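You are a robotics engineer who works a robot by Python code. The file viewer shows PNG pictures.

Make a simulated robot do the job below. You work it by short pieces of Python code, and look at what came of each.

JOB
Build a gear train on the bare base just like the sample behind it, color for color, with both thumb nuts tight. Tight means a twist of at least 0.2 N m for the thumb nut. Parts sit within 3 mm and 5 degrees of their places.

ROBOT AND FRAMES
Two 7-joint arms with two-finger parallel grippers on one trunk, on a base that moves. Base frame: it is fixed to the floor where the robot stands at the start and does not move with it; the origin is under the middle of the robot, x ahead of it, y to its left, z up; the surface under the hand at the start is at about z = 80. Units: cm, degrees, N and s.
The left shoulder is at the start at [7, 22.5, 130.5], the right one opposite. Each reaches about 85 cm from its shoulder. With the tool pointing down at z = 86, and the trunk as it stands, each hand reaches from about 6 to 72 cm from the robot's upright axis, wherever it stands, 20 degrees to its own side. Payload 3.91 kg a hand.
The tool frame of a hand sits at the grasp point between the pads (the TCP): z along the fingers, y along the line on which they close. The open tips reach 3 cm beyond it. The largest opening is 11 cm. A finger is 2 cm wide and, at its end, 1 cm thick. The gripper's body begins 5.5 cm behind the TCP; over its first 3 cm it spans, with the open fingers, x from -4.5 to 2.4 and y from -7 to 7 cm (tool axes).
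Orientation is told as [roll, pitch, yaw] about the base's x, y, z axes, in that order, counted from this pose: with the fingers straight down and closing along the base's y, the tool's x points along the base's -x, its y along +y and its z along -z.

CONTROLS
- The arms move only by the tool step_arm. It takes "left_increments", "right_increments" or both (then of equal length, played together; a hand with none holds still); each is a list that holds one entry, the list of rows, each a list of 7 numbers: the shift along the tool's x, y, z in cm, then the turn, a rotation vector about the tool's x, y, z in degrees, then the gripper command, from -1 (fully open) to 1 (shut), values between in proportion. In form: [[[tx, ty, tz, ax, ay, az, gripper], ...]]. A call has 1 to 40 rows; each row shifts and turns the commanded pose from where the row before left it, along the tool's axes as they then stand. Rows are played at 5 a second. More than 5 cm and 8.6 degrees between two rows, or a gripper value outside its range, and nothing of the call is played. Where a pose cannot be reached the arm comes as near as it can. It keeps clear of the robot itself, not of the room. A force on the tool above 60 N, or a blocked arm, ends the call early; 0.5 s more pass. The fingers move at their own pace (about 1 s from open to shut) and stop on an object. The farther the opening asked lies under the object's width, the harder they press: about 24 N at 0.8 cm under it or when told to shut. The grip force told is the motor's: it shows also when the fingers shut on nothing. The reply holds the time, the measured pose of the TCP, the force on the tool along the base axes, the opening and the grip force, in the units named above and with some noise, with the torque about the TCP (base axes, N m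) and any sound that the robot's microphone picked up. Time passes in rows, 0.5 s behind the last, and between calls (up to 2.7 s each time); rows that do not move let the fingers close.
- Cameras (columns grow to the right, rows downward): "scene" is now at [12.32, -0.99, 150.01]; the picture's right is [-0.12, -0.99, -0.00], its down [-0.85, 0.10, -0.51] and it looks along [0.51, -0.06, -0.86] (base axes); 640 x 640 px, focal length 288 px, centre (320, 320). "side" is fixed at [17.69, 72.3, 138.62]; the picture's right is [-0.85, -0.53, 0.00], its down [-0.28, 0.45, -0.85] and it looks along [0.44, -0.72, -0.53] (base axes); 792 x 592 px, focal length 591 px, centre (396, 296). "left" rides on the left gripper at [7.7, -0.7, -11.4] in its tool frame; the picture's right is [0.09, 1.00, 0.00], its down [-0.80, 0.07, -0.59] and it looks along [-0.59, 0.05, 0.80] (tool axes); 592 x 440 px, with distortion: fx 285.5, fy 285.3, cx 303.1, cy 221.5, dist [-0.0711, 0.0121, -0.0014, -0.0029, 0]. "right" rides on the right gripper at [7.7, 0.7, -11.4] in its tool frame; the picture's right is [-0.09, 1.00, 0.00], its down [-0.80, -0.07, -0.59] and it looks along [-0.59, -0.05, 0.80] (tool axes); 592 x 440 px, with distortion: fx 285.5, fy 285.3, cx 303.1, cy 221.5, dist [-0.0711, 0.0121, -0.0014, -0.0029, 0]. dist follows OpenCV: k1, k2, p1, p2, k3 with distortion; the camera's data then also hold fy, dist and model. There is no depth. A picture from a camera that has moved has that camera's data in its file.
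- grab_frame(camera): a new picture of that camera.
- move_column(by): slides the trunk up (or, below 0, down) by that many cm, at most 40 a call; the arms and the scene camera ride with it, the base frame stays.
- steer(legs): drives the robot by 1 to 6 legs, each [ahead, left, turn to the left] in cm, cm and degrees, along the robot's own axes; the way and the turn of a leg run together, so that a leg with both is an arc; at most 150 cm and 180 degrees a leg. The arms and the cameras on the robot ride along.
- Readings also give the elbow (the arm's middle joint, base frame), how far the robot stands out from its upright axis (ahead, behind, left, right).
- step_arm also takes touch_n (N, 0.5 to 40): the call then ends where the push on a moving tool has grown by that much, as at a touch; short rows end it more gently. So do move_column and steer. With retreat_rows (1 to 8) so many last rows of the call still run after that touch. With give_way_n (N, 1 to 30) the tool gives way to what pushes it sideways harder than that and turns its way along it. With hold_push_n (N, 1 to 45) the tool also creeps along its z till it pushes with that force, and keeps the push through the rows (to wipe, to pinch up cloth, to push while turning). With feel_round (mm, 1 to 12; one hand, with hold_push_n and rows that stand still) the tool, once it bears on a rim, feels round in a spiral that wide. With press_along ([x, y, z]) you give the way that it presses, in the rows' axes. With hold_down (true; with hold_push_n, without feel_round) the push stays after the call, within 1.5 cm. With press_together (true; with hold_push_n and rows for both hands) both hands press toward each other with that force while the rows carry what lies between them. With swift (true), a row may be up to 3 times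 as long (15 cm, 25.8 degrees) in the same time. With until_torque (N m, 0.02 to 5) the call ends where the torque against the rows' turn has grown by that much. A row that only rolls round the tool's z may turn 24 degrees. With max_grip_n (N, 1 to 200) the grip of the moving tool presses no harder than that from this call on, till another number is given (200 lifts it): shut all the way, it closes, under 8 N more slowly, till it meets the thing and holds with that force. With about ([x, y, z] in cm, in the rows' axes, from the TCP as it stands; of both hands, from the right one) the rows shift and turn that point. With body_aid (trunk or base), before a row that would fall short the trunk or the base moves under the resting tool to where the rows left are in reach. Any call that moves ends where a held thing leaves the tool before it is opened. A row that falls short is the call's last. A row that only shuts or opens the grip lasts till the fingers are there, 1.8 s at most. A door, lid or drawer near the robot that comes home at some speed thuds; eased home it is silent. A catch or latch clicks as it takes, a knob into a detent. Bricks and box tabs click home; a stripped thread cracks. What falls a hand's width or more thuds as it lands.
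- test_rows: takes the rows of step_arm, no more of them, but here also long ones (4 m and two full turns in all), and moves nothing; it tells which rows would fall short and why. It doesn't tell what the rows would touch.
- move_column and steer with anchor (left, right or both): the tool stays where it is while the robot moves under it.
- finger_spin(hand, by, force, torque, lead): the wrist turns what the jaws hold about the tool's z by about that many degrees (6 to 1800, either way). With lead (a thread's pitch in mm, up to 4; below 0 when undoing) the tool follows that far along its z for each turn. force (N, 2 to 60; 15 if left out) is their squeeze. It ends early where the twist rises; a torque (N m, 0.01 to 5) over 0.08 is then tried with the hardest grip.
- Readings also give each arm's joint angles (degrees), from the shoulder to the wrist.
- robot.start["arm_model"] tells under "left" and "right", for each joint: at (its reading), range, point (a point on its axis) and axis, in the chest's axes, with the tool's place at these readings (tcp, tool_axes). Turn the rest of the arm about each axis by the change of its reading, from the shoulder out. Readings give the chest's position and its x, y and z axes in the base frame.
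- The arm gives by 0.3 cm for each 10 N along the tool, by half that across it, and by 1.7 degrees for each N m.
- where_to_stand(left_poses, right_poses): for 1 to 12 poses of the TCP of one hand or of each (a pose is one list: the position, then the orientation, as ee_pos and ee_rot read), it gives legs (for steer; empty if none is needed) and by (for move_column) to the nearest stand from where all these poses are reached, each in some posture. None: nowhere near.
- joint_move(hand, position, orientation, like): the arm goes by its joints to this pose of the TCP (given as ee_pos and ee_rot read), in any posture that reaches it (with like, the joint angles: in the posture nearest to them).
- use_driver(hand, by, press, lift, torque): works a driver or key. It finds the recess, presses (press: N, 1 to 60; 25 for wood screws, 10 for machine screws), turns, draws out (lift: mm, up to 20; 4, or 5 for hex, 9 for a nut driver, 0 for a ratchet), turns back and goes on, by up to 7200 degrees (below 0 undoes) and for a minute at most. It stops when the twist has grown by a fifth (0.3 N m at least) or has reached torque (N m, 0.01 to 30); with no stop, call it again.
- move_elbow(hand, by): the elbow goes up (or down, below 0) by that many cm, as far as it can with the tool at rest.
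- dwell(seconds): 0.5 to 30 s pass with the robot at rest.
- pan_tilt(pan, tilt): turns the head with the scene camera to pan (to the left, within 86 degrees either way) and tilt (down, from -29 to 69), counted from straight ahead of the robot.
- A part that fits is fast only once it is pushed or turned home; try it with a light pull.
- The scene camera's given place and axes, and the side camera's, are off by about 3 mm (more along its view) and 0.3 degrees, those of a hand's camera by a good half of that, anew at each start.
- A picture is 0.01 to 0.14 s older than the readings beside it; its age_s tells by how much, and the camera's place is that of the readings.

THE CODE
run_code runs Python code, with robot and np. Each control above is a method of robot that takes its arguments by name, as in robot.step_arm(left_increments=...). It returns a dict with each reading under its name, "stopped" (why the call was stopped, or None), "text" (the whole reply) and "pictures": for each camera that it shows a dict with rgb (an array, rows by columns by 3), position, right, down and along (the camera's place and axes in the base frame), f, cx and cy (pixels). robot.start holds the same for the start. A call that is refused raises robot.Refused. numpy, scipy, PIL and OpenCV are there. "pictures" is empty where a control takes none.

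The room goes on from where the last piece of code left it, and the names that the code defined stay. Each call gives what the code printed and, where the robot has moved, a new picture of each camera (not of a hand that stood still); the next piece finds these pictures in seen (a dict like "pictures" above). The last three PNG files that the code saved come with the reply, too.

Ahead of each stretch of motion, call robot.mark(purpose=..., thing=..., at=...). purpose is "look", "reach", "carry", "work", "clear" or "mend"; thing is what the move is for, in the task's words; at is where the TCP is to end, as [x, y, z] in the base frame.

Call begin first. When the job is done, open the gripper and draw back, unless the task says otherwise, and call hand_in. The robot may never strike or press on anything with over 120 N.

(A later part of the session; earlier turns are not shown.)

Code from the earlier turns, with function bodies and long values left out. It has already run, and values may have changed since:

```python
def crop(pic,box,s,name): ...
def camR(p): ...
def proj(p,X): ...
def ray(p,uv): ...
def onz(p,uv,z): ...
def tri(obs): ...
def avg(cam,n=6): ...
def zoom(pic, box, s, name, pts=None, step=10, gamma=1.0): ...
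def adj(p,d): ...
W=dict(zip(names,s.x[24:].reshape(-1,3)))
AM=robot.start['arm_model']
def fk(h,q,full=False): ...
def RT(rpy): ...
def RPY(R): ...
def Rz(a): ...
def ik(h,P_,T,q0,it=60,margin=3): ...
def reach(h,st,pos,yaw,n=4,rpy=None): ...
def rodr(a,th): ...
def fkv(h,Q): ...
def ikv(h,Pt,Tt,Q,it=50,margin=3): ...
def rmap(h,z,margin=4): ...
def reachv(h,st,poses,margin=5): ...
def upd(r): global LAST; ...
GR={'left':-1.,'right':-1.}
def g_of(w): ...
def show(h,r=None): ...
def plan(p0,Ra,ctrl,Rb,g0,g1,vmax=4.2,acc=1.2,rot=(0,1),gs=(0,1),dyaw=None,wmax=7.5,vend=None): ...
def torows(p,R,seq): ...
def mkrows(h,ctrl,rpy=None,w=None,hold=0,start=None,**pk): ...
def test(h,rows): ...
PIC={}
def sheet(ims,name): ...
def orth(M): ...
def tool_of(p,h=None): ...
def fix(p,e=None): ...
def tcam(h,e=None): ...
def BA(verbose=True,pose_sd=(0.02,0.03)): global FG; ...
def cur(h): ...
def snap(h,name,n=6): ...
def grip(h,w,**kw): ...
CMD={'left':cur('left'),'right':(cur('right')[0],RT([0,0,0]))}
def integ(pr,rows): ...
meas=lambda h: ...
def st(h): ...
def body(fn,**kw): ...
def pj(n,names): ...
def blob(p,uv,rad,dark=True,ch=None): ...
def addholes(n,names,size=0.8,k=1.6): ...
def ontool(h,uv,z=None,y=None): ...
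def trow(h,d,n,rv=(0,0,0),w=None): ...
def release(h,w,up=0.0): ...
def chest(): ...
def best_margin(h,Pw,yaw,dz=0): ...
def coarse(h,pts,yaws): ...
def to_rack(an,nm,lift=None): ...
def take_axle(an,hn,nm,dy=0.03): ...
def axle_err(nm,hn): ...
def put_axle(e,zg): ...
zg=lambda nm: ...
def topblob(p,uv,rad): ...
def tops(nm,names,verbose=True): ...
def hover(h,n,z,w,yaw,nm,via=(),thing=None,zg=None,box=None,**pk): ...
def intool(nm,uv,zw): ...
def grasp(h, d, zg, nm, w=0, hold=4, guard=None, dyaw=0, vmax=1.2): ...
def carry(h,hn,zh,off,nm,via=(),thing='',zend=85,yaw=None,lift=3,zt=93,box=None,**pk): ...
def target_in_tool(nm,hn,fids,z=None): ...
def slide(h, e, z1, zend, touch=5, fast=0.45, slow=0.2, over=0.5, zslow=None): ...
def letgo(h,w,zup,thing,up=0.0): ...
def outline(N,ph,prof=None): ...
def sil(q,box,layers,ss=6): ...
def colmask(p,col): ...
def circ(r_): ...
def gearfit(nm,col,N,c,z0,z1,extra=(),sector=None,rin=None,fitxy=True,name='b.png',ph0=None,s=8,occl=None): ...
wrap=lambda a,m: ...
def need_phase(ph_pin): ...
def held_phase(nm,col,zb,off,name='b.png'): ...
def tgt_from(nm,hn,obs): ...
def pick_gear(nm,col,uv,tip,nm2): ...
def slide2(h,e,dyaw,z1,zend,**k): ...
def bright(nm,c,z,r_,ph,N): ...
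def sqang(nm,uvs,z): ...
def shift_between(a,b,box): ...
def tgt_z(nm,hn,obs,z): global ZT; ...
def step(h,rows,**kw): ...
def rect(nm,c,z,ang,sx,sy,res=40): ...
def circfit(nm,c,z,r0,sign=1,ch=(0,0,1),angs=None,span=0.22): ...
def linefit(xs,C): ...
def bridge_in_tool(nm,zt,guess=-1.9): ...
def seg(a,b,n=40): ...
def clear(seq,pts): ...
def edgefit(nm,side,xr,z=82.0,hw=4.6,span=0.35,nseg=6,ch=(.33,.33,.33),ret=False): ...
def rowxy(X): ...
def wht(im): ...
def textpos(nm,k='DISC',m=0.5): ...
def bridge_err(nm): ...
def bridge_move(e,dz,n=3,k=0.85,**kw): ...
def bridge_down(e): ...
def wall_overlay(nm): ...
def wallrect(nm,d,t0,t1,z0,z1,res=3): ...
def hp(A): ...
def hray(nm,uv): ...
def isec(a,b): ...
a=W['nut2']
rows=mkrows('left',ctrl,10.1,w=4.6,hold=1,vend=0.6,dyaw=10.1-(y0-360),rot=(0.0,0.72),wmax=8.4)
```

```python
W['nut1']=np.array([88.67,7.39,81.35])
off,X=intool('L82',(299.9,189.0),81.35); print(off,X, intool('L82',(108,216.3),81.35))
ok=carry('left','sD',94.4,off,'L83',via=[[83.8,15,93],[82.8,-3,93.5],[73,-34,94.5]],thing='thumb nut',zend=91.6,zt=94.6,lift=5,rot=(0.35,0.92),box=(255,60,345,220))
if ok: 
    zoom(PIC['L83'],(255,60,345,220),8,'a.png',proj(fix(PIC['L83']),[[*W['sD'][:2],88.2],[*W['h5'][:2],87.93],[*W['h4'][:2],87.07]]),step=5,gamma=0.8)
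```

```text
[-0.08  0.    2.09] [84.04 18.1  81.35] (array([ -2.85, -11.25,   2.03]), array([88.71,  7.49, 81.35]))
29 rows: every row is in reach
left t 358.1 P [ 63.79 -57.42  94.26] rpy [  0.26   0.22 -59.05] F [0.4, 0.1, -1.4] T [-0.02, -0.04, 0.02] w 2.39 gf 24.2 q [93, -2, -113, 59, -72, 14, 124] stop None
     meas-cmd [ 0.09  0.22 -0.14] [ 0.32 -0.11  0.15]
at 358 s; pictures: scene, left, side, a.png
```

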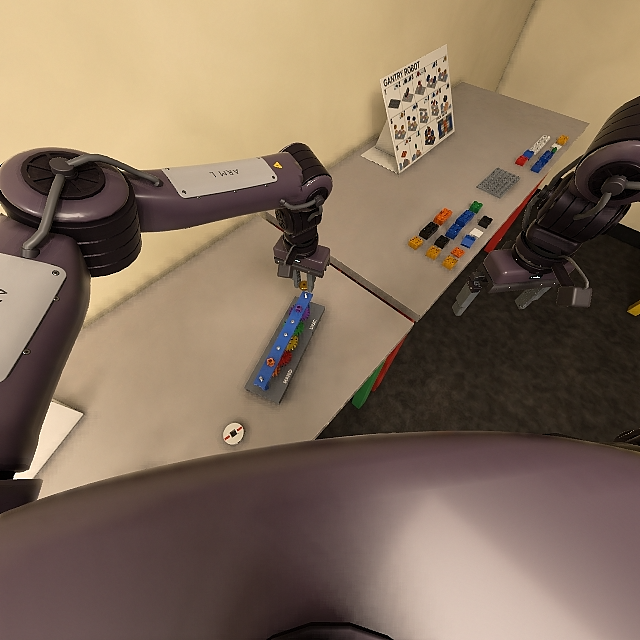

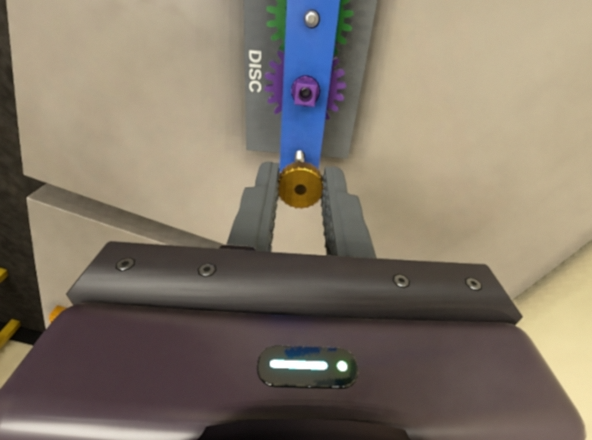

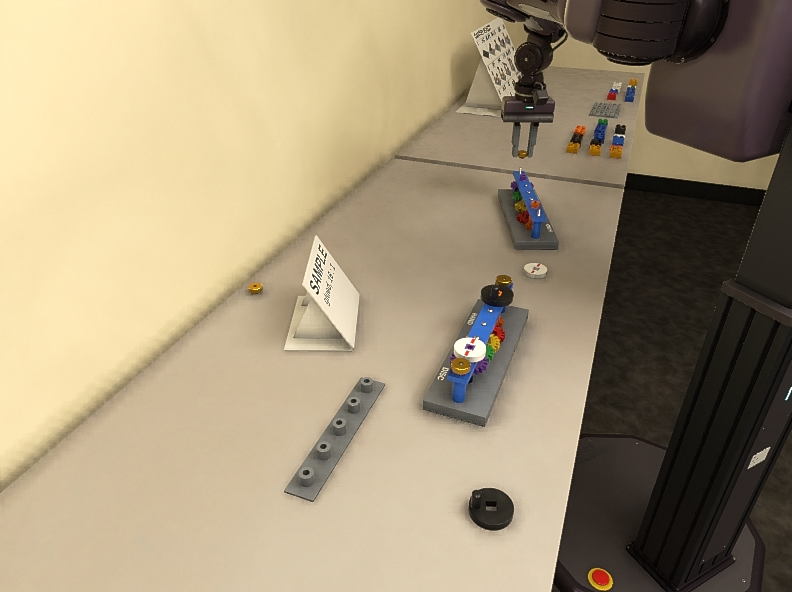

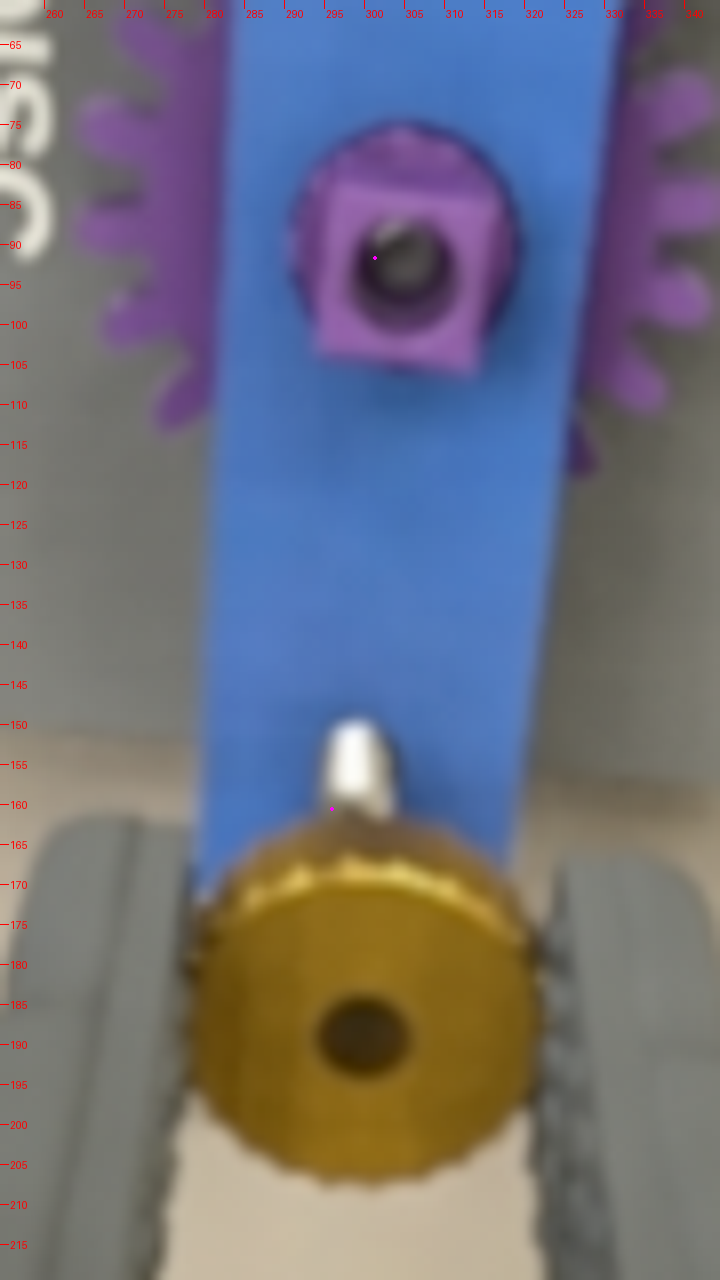

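```python
nm='L83'
for lab,uv,z,rim in [('stud base near edge',(299.4,149.5),86.95,0.3),('stud top near edge',(299.2,159.3),88.2,0.27)]:
    t,X=intool(nm,uv,z); print(lab,t-[rim,0,0])
c5=circfit(nm,onz(fix(PIC[nm]),(305.1,94.2),87.93),87.93,0.38,sign=1,ch=(1,0,1),span=0.12); print(c5,W['h5'])
print(tgt_z(nm,'sD',[('h5',(305.1,94.2),87.93,0)],88.2))
print(textpos(nm))
print('nut',ontool('left',(299.9,189.0),z=2.09))
sheet([zoom(PIC[nm],(285,135,315,175),22,None,step=5,gamma=1.3),zoom(PIC[nm],(296,0,326,40),22,None,step=5)],'a.png')
```

```text
stud base near edge [-0.28 -0.08  7.31]
stud top near edge [-0.41 -0.07  6.06]
(array([ 61.77, -54.07]), np.float64(0.3960915020592822), np.float64(0.01964326505562106)) [ 61.51 -54.07  81.99]
   h5 [0.25 0.02]
target in tool [-0.37 -0.05  6.06]
[-0.37 -0.05  6.06]
(array([0.08, 0.12]), 0.98)
nut [-0.08  0.    2.09]
at 358 s; pictures: a.png
```

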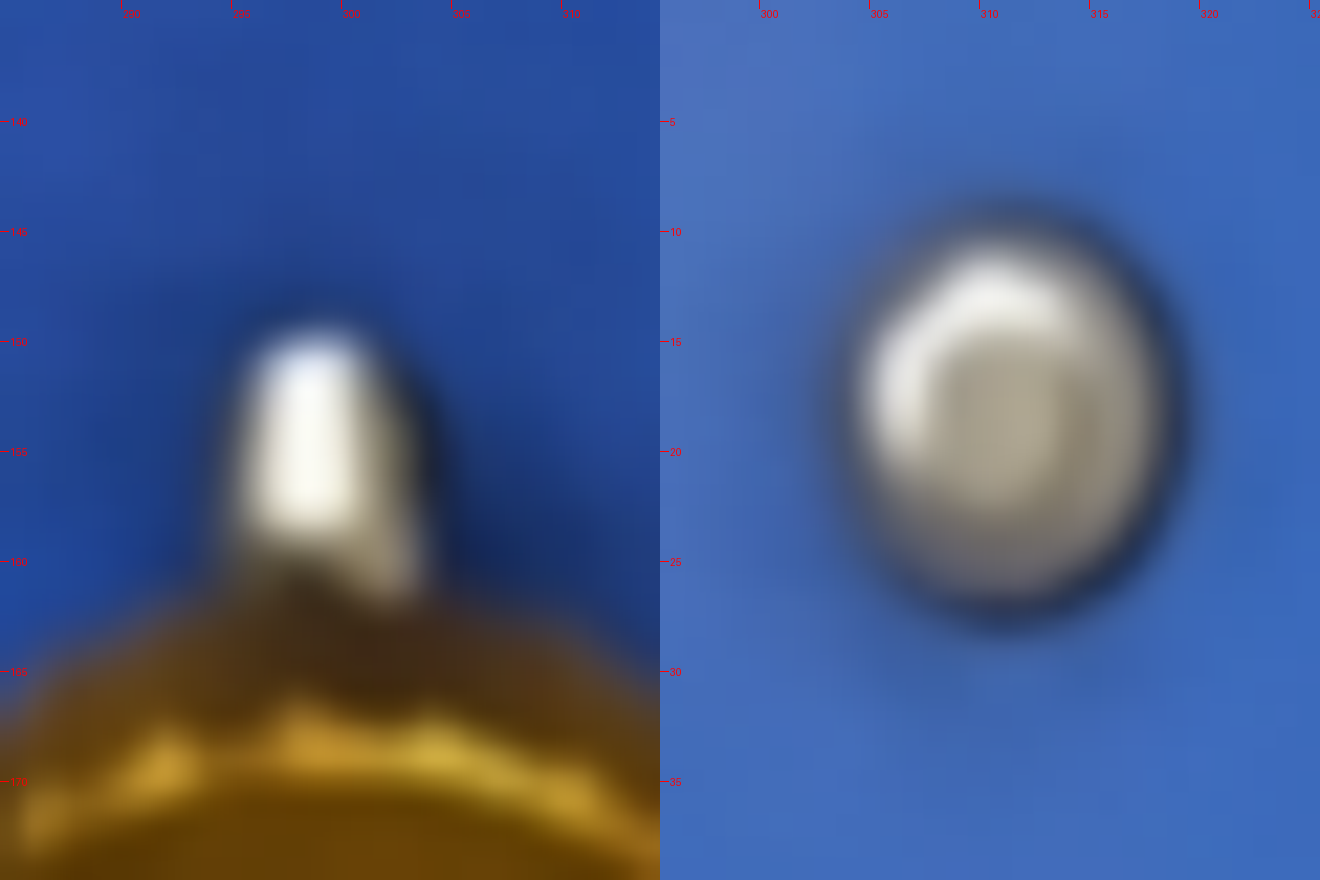

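```python
def lower(h,e,dz,n=None):
    P_,R=CMD[h]; tgt=P_+R@[e[0],e[1],0]+[0,0,-dz]
    return step(h,mkrows(h,[[tgt[0],tgt[1],P_[2]-dz/2],tgt],None,start=CMD[h],vmax=0.8,acc=0.3,vend=0.2))
lower('left',(-0.22,-0.05),2.2); st('left'); snap('left','L84')
nm='L84'
zoom(PIC[nm],(255,60,345,220),8,'a.png',proj(fix(PIC[nm]),[[*W['sD'][:2],88.2],[*W['h5'][:2],87.93]]),step=5,gamma=0.8)
def hubfit(nm,k,d=(0,0)):
    return circfit(nm,W[k][:2]+d,87.93,0.39,sign=1,ch=(1,0,1) if k=='h5' else (1,0,0),span=0.14)
def studtool(nm,hn,k,d):
    c=hubfit(nm,k,d); P_,R=tool_of(PIC[nm]); print('hub',c[0]-W[k][:2],c[1:]); return R.T@(np.array([*(W[hn][:2]+c[0]-W[k][:2]),88.2])-P_)
print(studtool(nm,'sD','h5',(0.22,0.0)),textpos(nm))
```

```text
left t 359.6 P [ 63.8  -57.75  91.96] rpy [  0.19   0.28 -59.01] F [0.0, -0.4, -1.0] T [0.01, -0.03, -0.01] w 2.39 gf 24.1 q [90, -4, -114, 55, -70, 14, 123] stop None
     meas-cmd [ 0.02  0.1  -0.24] [ 0.34 -0.02  0.19]
hub [ 0.18 -0.04] (np.float64(0.40692529178222986), np.float64(0.014048673433871742))
[-0.09  0.04  3.76] (array([0.08, 0.03]), 0.98)
at 360 s; pictures: scene, left, side, a.png
```

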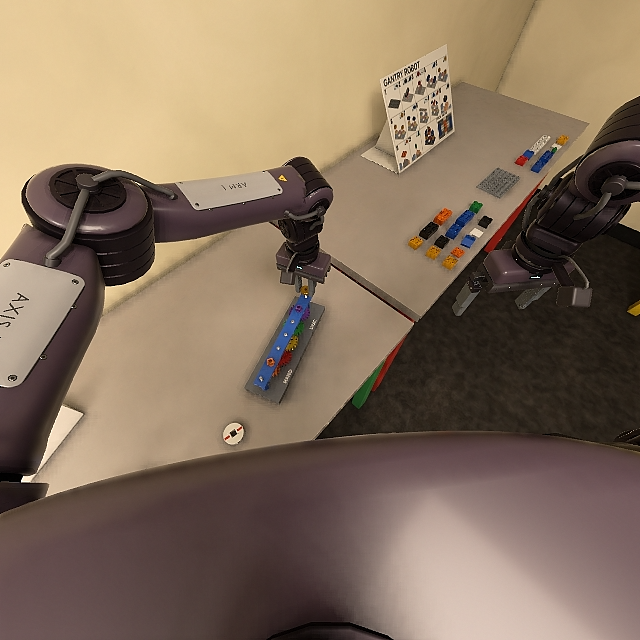

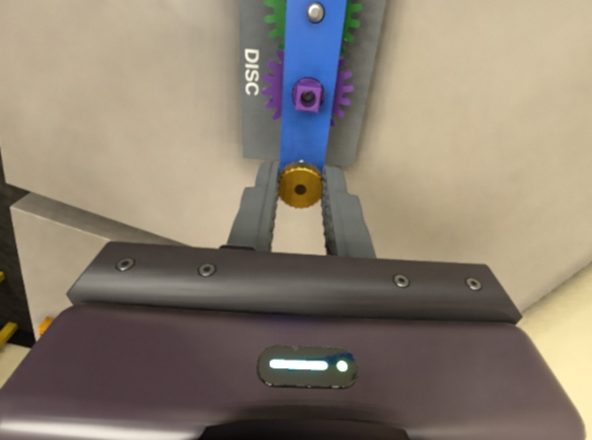

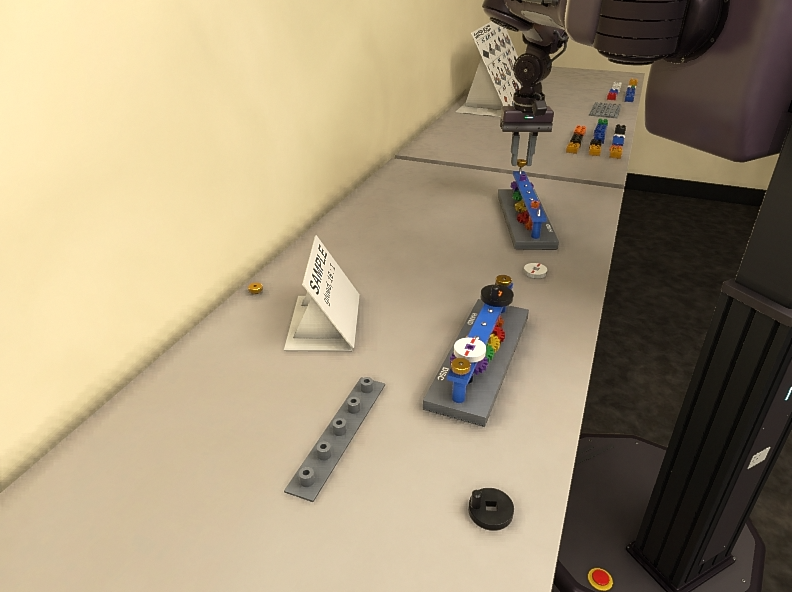

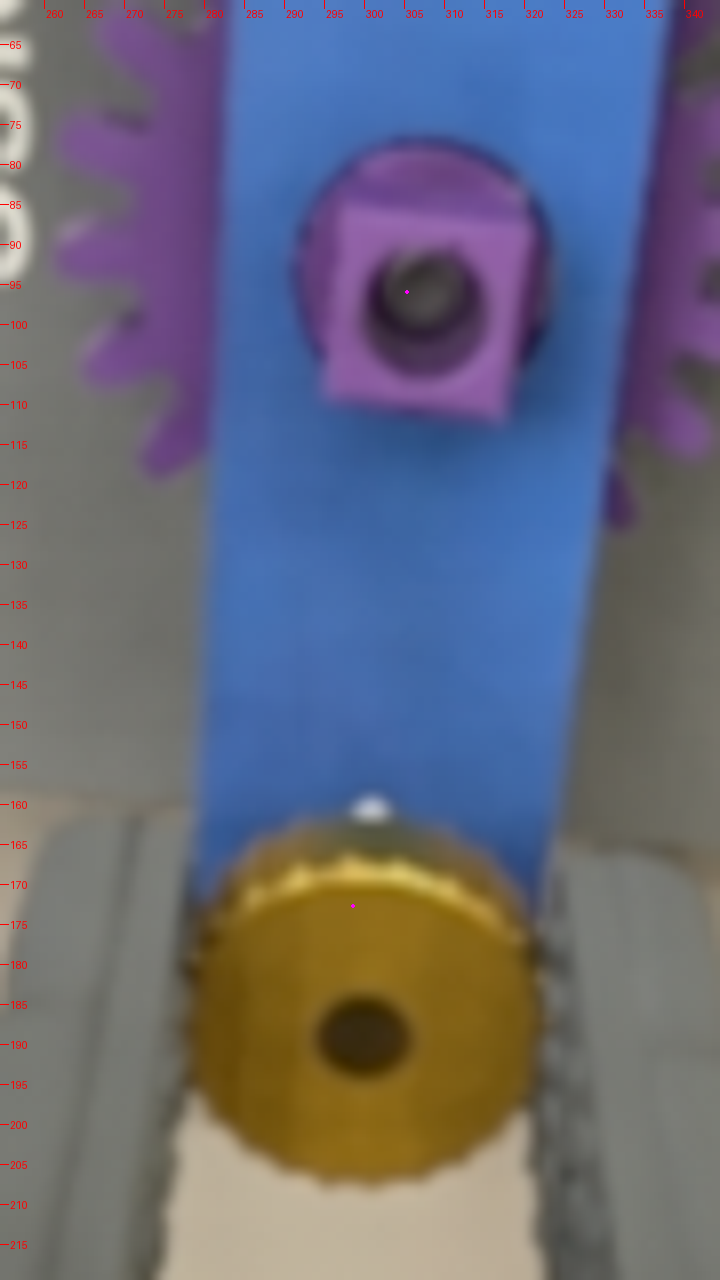

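```python
r=step('left',trow('left',(0,0.02,1.0),10),touch_n=3); print(r['text']); st('left'); snap('left','L85')
print(studtool('L85','sD','h5',(0.2,0.0)))
zoom(PIC['L85'],(255,60,345,220),8,'a.png',step=5,gamma=0.8)
```

```text
time_s: 361.8
left_ee_pos: [63.65, -57.66, 91.14]
left_ee_rot: [0.2, 0.3, -59.1]
left_wrist_force: [-0.2, 0.1, 0.4]
left_wrist_torque: [0.01, -0.01, 0.02]
left_width: 2.39
left_finger_force: 23.6
left_joint angles: [89.4, -4.5, -114.9, 54.0, -69.2, 13.6, 122.4]
left_elbow: [57.86, -30.71, 126.67]
right_ee_pos: [31.9, -76.92, 105.81]
right_ee_rot: [0.1, 0.1, -30.2]
right_wrist_force: [-0.5, -0.1, 0.5]
right_wrist_torque: [-0.02, 0.0, -0.02]
right_width: 10.97
right_finger_force: 0.0
right_joint angles: [-23.5, 111.9, 22.4, 124.1, -76.2, 14.9, 134.6]
right_elbow: [3.24, -78.22, 138.19]
left joints allow a turn about the tool's z of: [320.0, -60.0]
trunk travel left (down, up): [-77.8, 16.2]
robot x, y, heading: [16.95, -28.23, -30.3]
stands out: [60.5, 26.5, 28.2, 58.2]
chest position: [17.13, -28.44, 128.02]
chest axes: [[0.8641, -0.5033, -0.0041], [0.5033, 0.8641, 0.002], [0.0025, -0.0038, 1.0]]
head pan, tilt: [-6.7, 59.0]
left t 361.8 P [ 63.76 -57.68  91.03] rpy [  0.28   0.24 -59.02] F [-0.2, 0.1, 0.4] T [0.01, -0.01, 0.02] w 2.39 gf 23.6 q [89, -4, -115, 54, -69, 14, 122] stop None
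     meas-cmd [-0.03  0.16 -0.17] [ 0.35 -0.11  0.18]
hub [0.13 0.05] (np.float64(0.40631897249928367), np.float64(0.020276051396819067))
[-0.05  0.03  2.83]
at 362 s; pictures: scene, left, side, a.png
```

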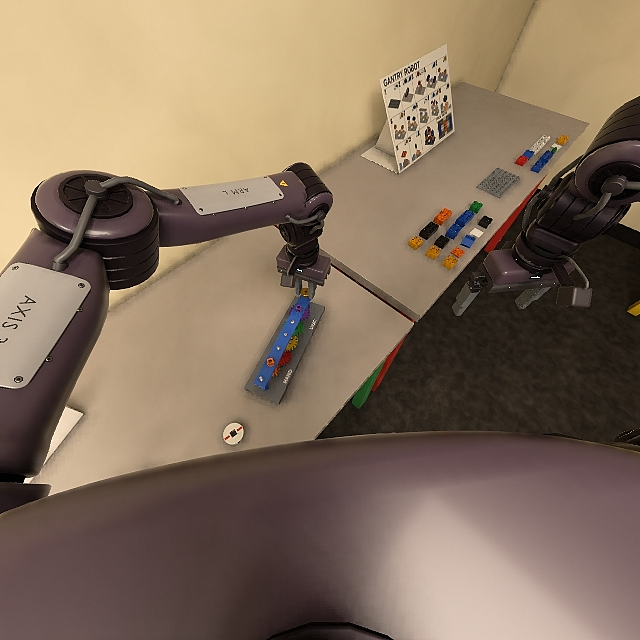

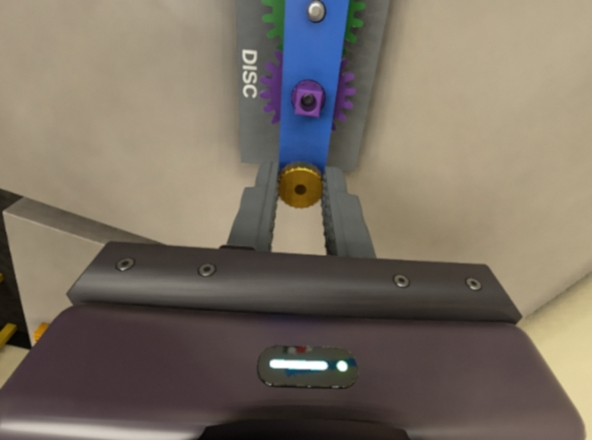

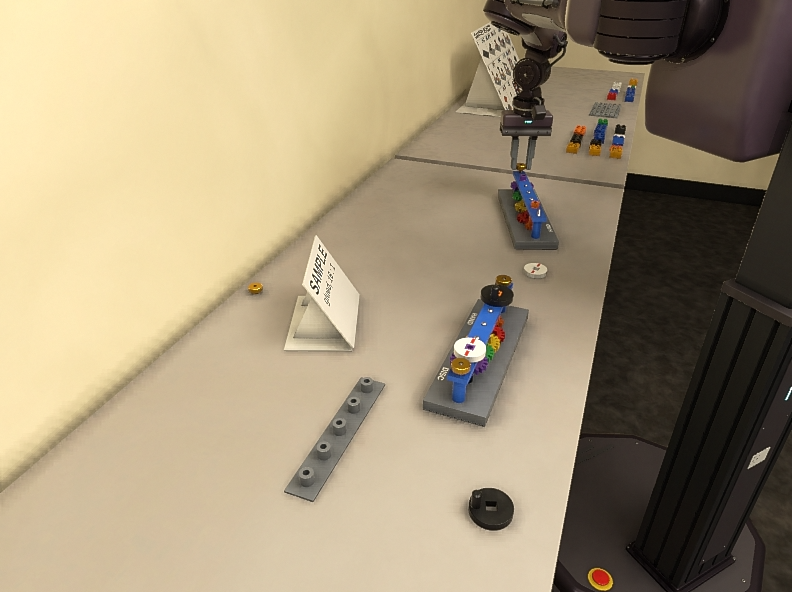

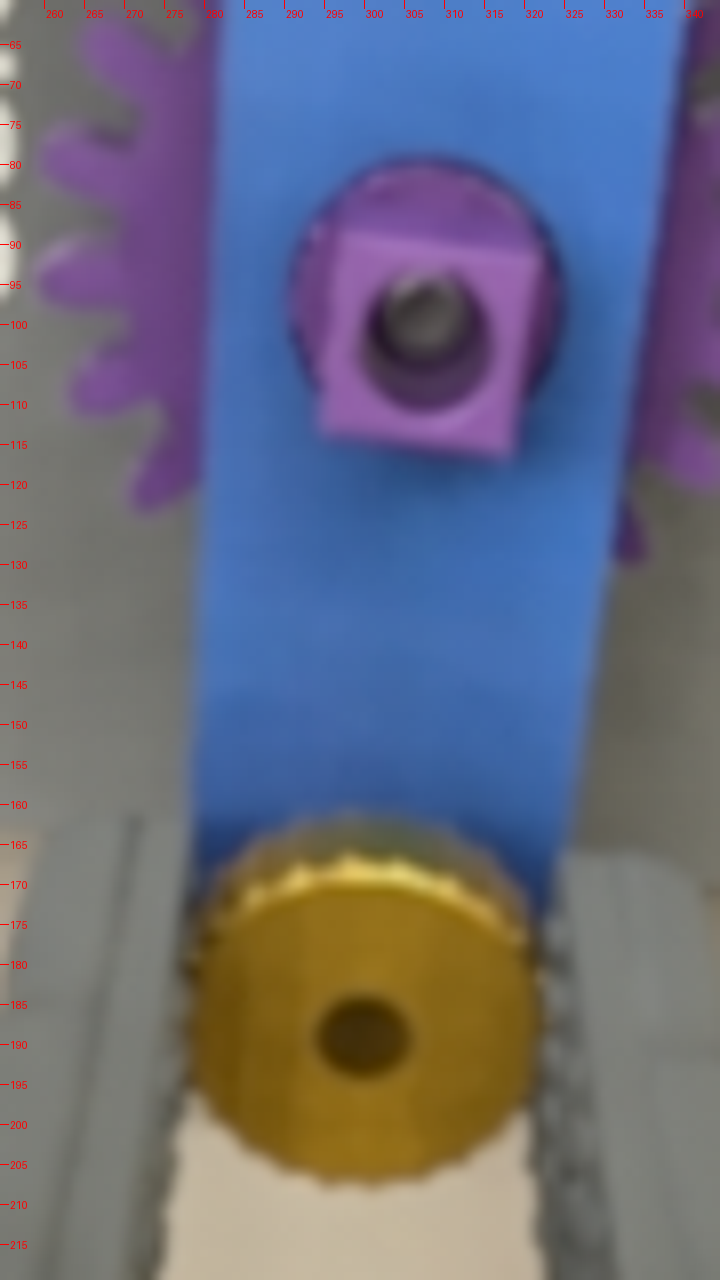

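```python
r=step('left',trow('left',(0,0,0.7),7),touch_n=3); print(r['stopped']); st('left'); snap('left','L86')
print(studtool('L86','sD','h5',(0.2,0.0)))
zoom(PIC['L86'],(255,60,345,220),8,'a.png',step=5,gamma=0.8)
```

```text
stopped in row 5 (left hand): the force on the tool changed by as much as was asked; the commanded pose now lies on the row's line, as far along as the tool got
left t 363.3 P [ 63.69 -57.68  90.78] rpy [  0.14   0.19 -58.97] F [0.8, -0.8, 0.2] T [-0.02, 0.03, 0.0] w 2.38 gf 24.2 q [89, -4, -115, 54, -69, 13, 122] stop stopped in row 5 (left hand): the force on the tool changed by as much as was asked; the commanded pose now lies on the row's line, as far along as the tool got
   >> stopped in row 5 (left hand): the force on the tool changed by as much as was asked; the commanded pose now lies on the row's line, as far along as the tool got
     meas-cmd [0. 0. 0.] [ 0.23 -0.02  0.23]
hub [ 0.09 -0.01] (np.float64(0.4036720189184403), np.float64(0.011801624164619154))
[-0.12  0.04  2.58]
at 363 s; pictures: scene, left, side, a.png
```

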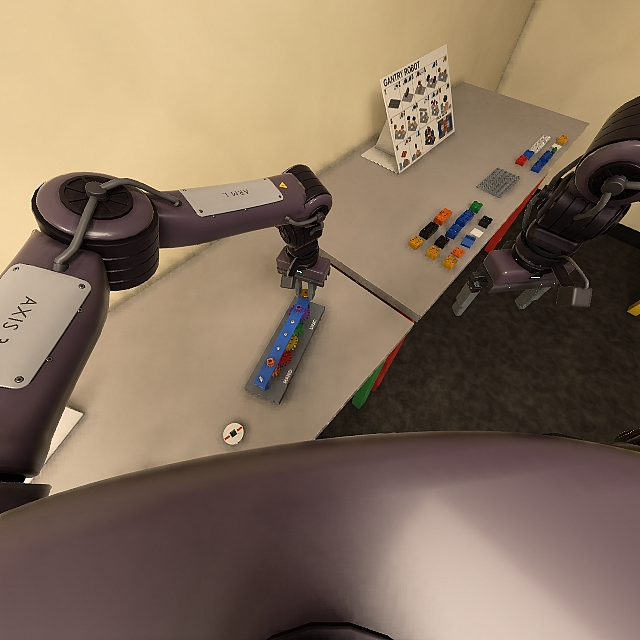

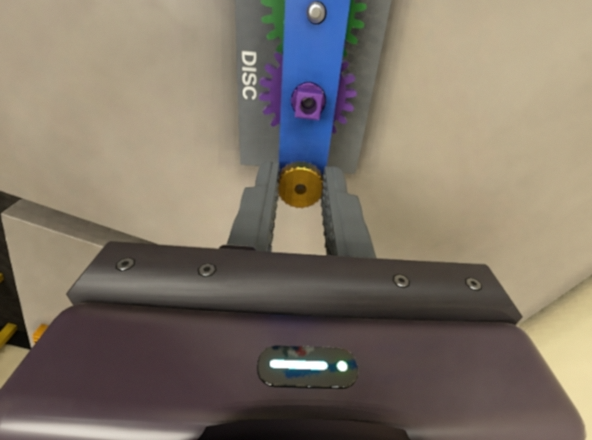

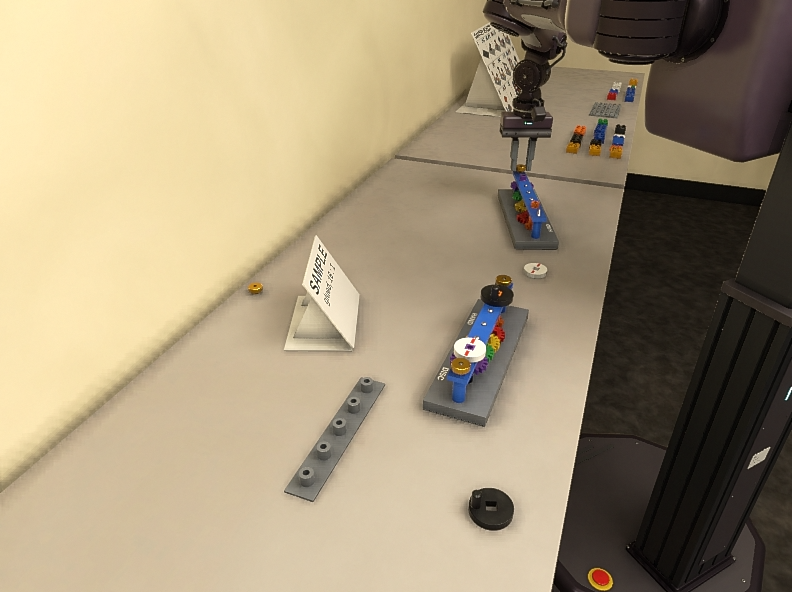

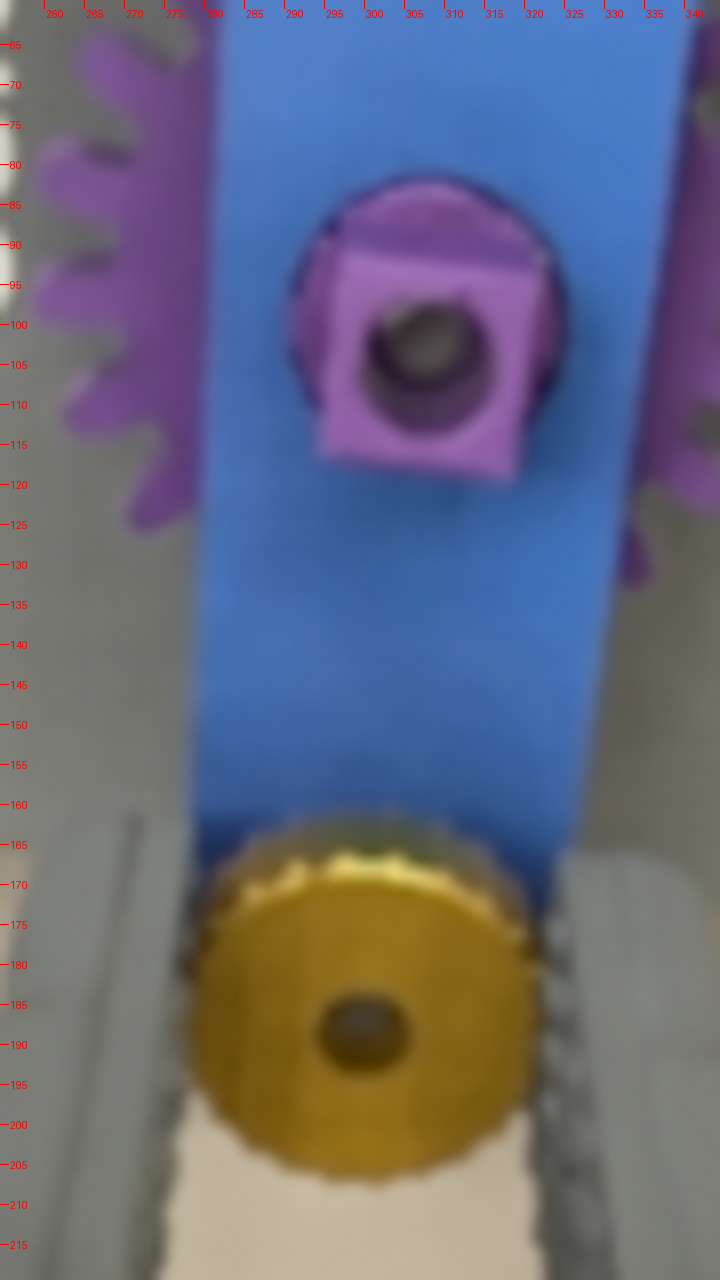

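```python
P_=cur('left')[0]
robot.mark(purpose='work',thing='thumb nut',at=[P_[0],P_[1],P_[2]-0.4])
r=upd(robot.finger_spin(hand='left',by=1800,force=15,torque=0.08,lead=1.0)); print(r['text'])
CMD['left']=cur('left'); st('left'); snap('left','L87')
zoom(PIC['L87'],(245,130,355,240),9,'a.png',step=5,gamma=0.8)
```

```text
time_s: 423.9
left_ee_pos: [63.72, -57.71, 90.48]
left_ee_rot: [0.2, -0.4, 1.0]
left_wrist_force: [0.5, -0.4, -0.4]
left_mean force: [-0.1, 0.12, -0.15]
left_wrist_torque: [-0.01, 0.01, 0.01]
left_width: 3.77
left_finger_force: 0.0
left_joint angles: [98.6, -9.4, -135.4, 60.7, -50.7, 28.4, -161.8]
left_elbow: [56.6, -31.94, 131.3]
right_ee_pos: [31.91, -76.92, 105.82]
right_ee_rot: [0.1, 0.1, -30.2]
right_wrist_force: [0.3, 0.2, 0.1]
right_mean force: [-0.1, -0.2, -0.18]
right_wrist_torque: [0.01, 0.02, -0.01]
right_width: 10.97
right_finger_force: 0.1
right_joint angles: [-23.5, 112.0, 22.4, 124.1, -76.2, 14.9, 134.7]
right_elbow: [3.24, -78.22, 138.19]
trunk travel left (down, up): [-77.6, 16.4]
robot x, y, heading: [16.95, -28.23, -30.3]
stands out: [60.3, 26.5, 28.6, 58.2]
chest position: [17.12, -28.45, 128.02]
chest axes: [[0.8641, -0.5033, -0.0041], [0.5033, 0.8641, 0.002], [0.0025, -0.0038, 1.0]]
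head pan, tilt: [-6.7, 59.0]
fingers rolled: 1200.0
strokes: 8
left t 423.9 P [ 63.75 -57.71  90.39] rpy [ 0.26 -0.32  0.96] F [0.5, -0.4, -0.4] T [-0.01, 0.01, 0.01] w 3.77 gf 0.0 q [99, -9, -135, 61, -51, 28, -162] stop None
   >> fingers rolled: 1200.0
   >> strokes: 8
     meas-cmd [0. 0. 0.] [0. 0. 0.]
at 424 s; pictures: scene, left, side, a.png
```

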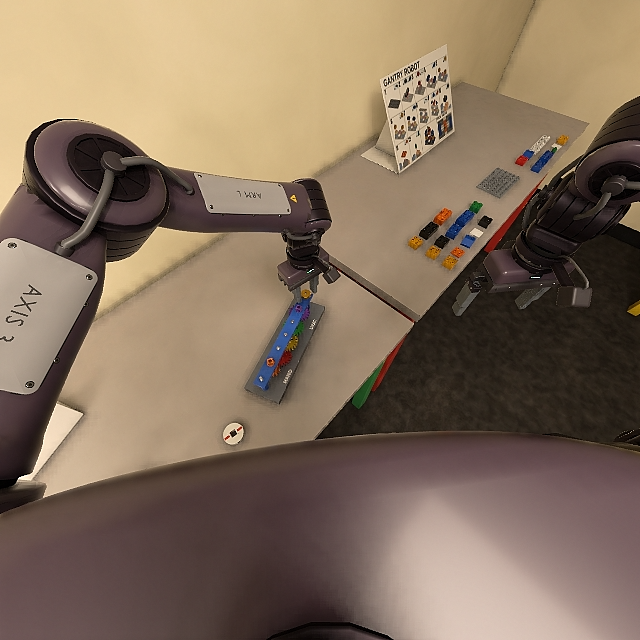

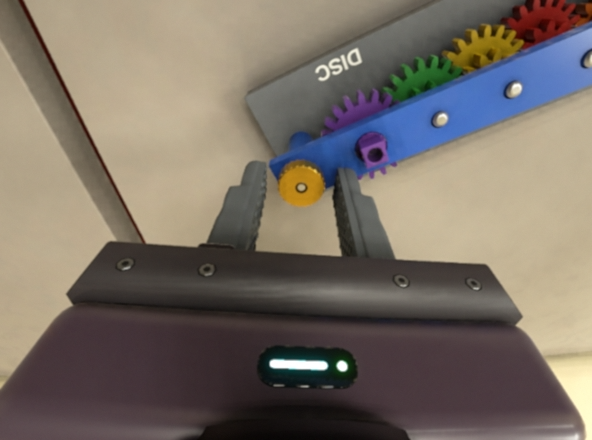

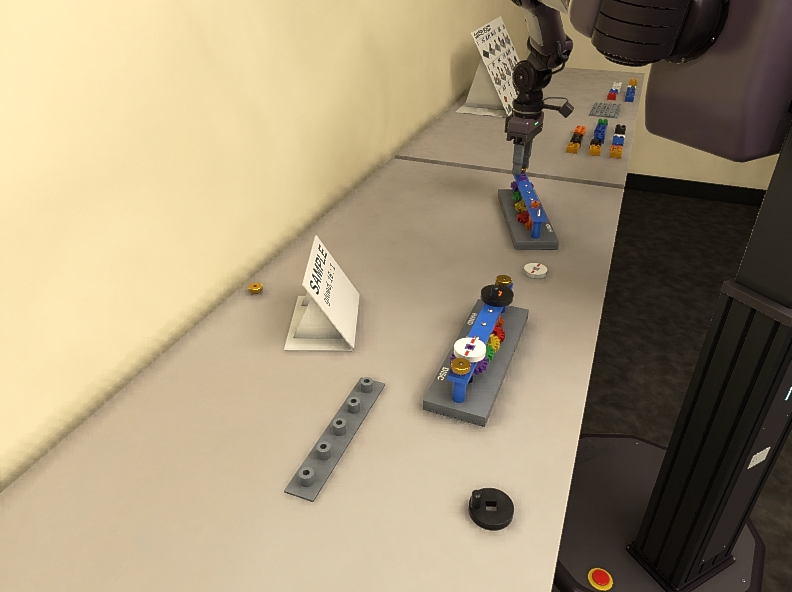

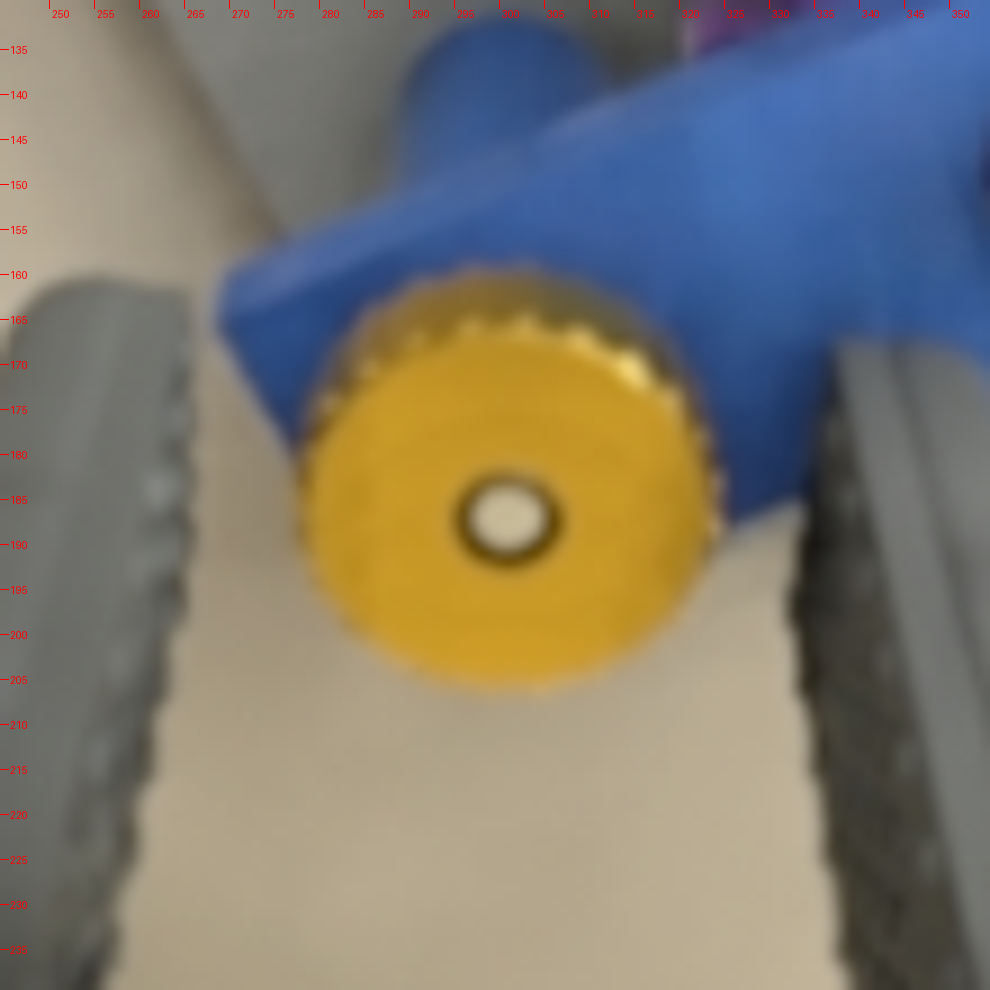

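```python
r=upd(robot.finger_spin(hand='left',by=750,force=15,torque=0.08,lead=1.0)); print(r['stopped']); print(r['text'][-300:])
CMD['left']=cur('left'); st('left'); snap('left','L88')
zoom(PIC['L88'],(245,130,355,240),9,'a.png',step=5,gamma=0.8)
print(r["left_width"],r.get("left joints allow a turn about the tool's z of"))
```

```text
the twist at the wrist rose to the torque asked for
3, -30.3]
stands out: [65.0, 26.5, 28.1, 58.2]
chest position: [17.13, -28.44, 128.02]
chest axes: [[0.8641, -0.5033, -0.0041], [0.5033, 0.8641, 0.0019], [0.0026, -0.0037, 1.0]]
head pan, tilt: [-6.7, 59.0]
fingers rolled: 235.0
strokes: 4
stopped: the twist at the wrist rose to the torque asked for
left t 455.3 P [ 63.5  -57.81  90.46] rpy [ -0.33   0.1  171.95] F [0.6, -0.4, -0.3] T [-0.01, 0.02, -0.01] w 3.77 gf 0.0 q [80, -3, -95, 47, -80, -5, -17] stop the twist at the wrist rose to the torque asked for
   >> fingers rolled: 235.0
   >> strokes: 4
   >> stopped: the twist at the wrist rose to the torque asked for
     meas-cmd [0. 0. 0.] [0. 0. 0.]
3.77 None
at 455 s; pictures: scene, left, side, a.png
```

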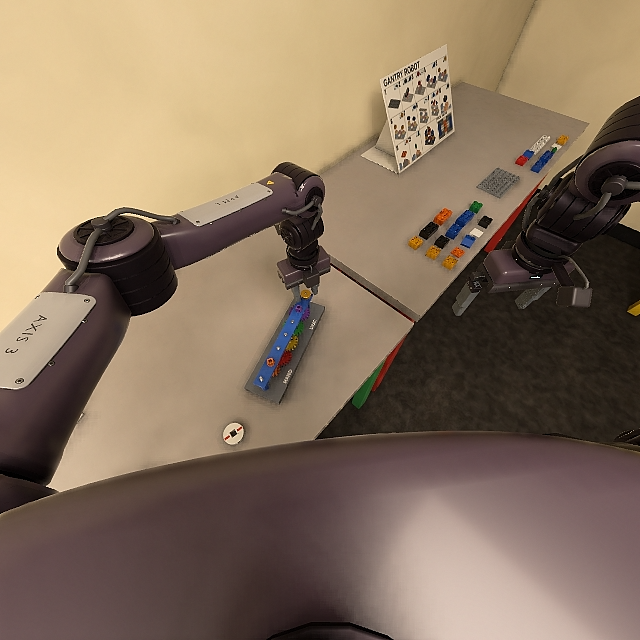

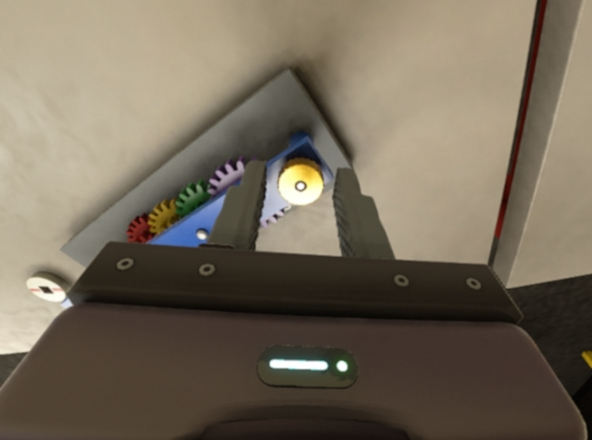

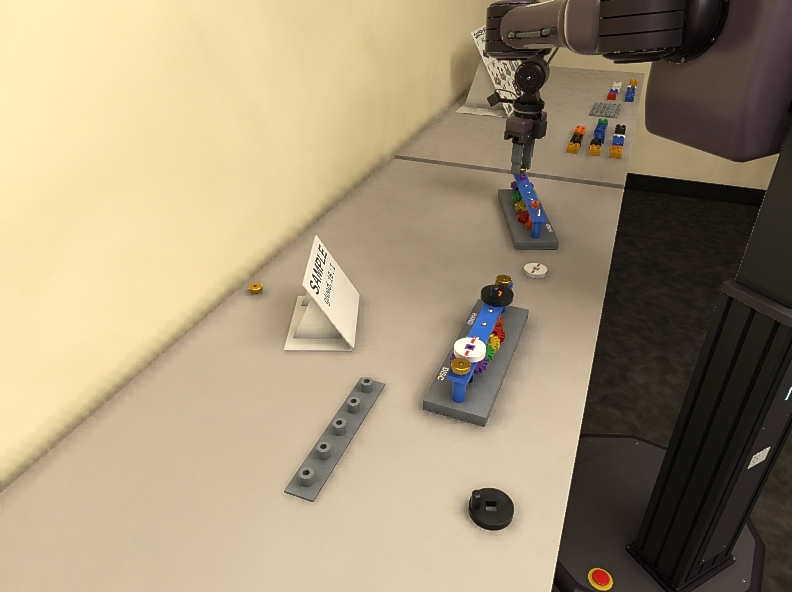

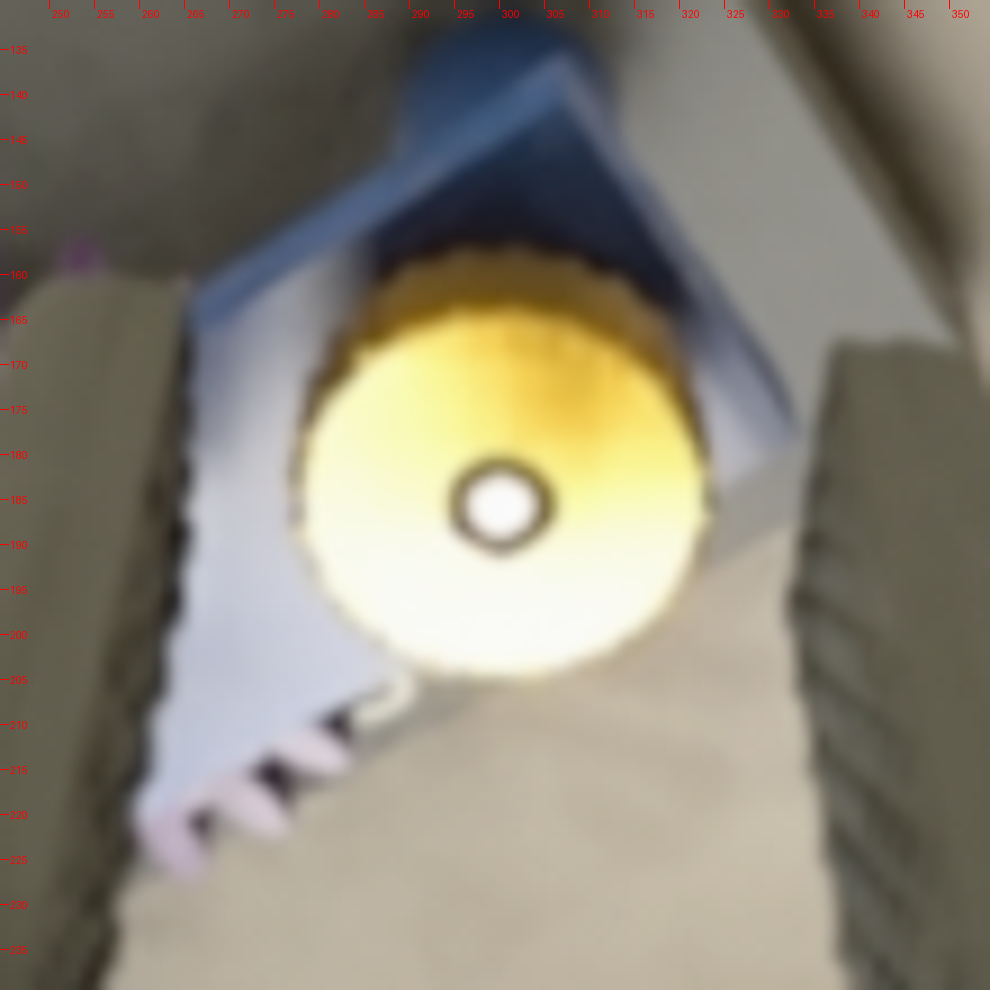

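```python
print(AM['left']['range'])
GR['left']=1.0
rows=[[0,0,0,0,0,0,1.0]]+[[0,0,0.0007,0,0,2.5,1.0]]*18
test('left',rows)
r=step('left',rows,until_torque=0.33); st('left'); print(r['left_wrist_torque'])
PIC['C5']=avg('scene',6); PIC['C5']['hand']='scene'; snap('left','L89')
sheet([zoom(PIC['C4'],(235,280,345,415),6,None),zoom(PIC['C5'],(235,280,345,415),6,None)],'a.png')
print([robot.grab_frame(camera='left').get('left_wrist_torque') for i in range(5)])
```

```text
[[-66.0, 170.0], [-23.0, 147.0], [-147.0, 147.0], [2.0, 144.0], [-84.0, 84.0], [-115.0, 115.0], [-172.0, 172.0]]
19 rows: every row is in reach
left t 462.3 P [ 63.56 -57.85  90.5 ] rpy [ -0.22  -0.26 127.07] F [0.4, 1.1, 0.0] T [-0.01, 0.0, 0.11] w 2.35 gf 24.3 q [88, -5, -115, 53, -69, 13, -52] stop None
     meas-cmd [ 0.05 -0.04  0.05] [0.03 0.13 0.12]
[-0.01, 0.0, 0.11]
[None, None, None, None, None]
at 462 s; pictures: scene, left, side, a.png
```

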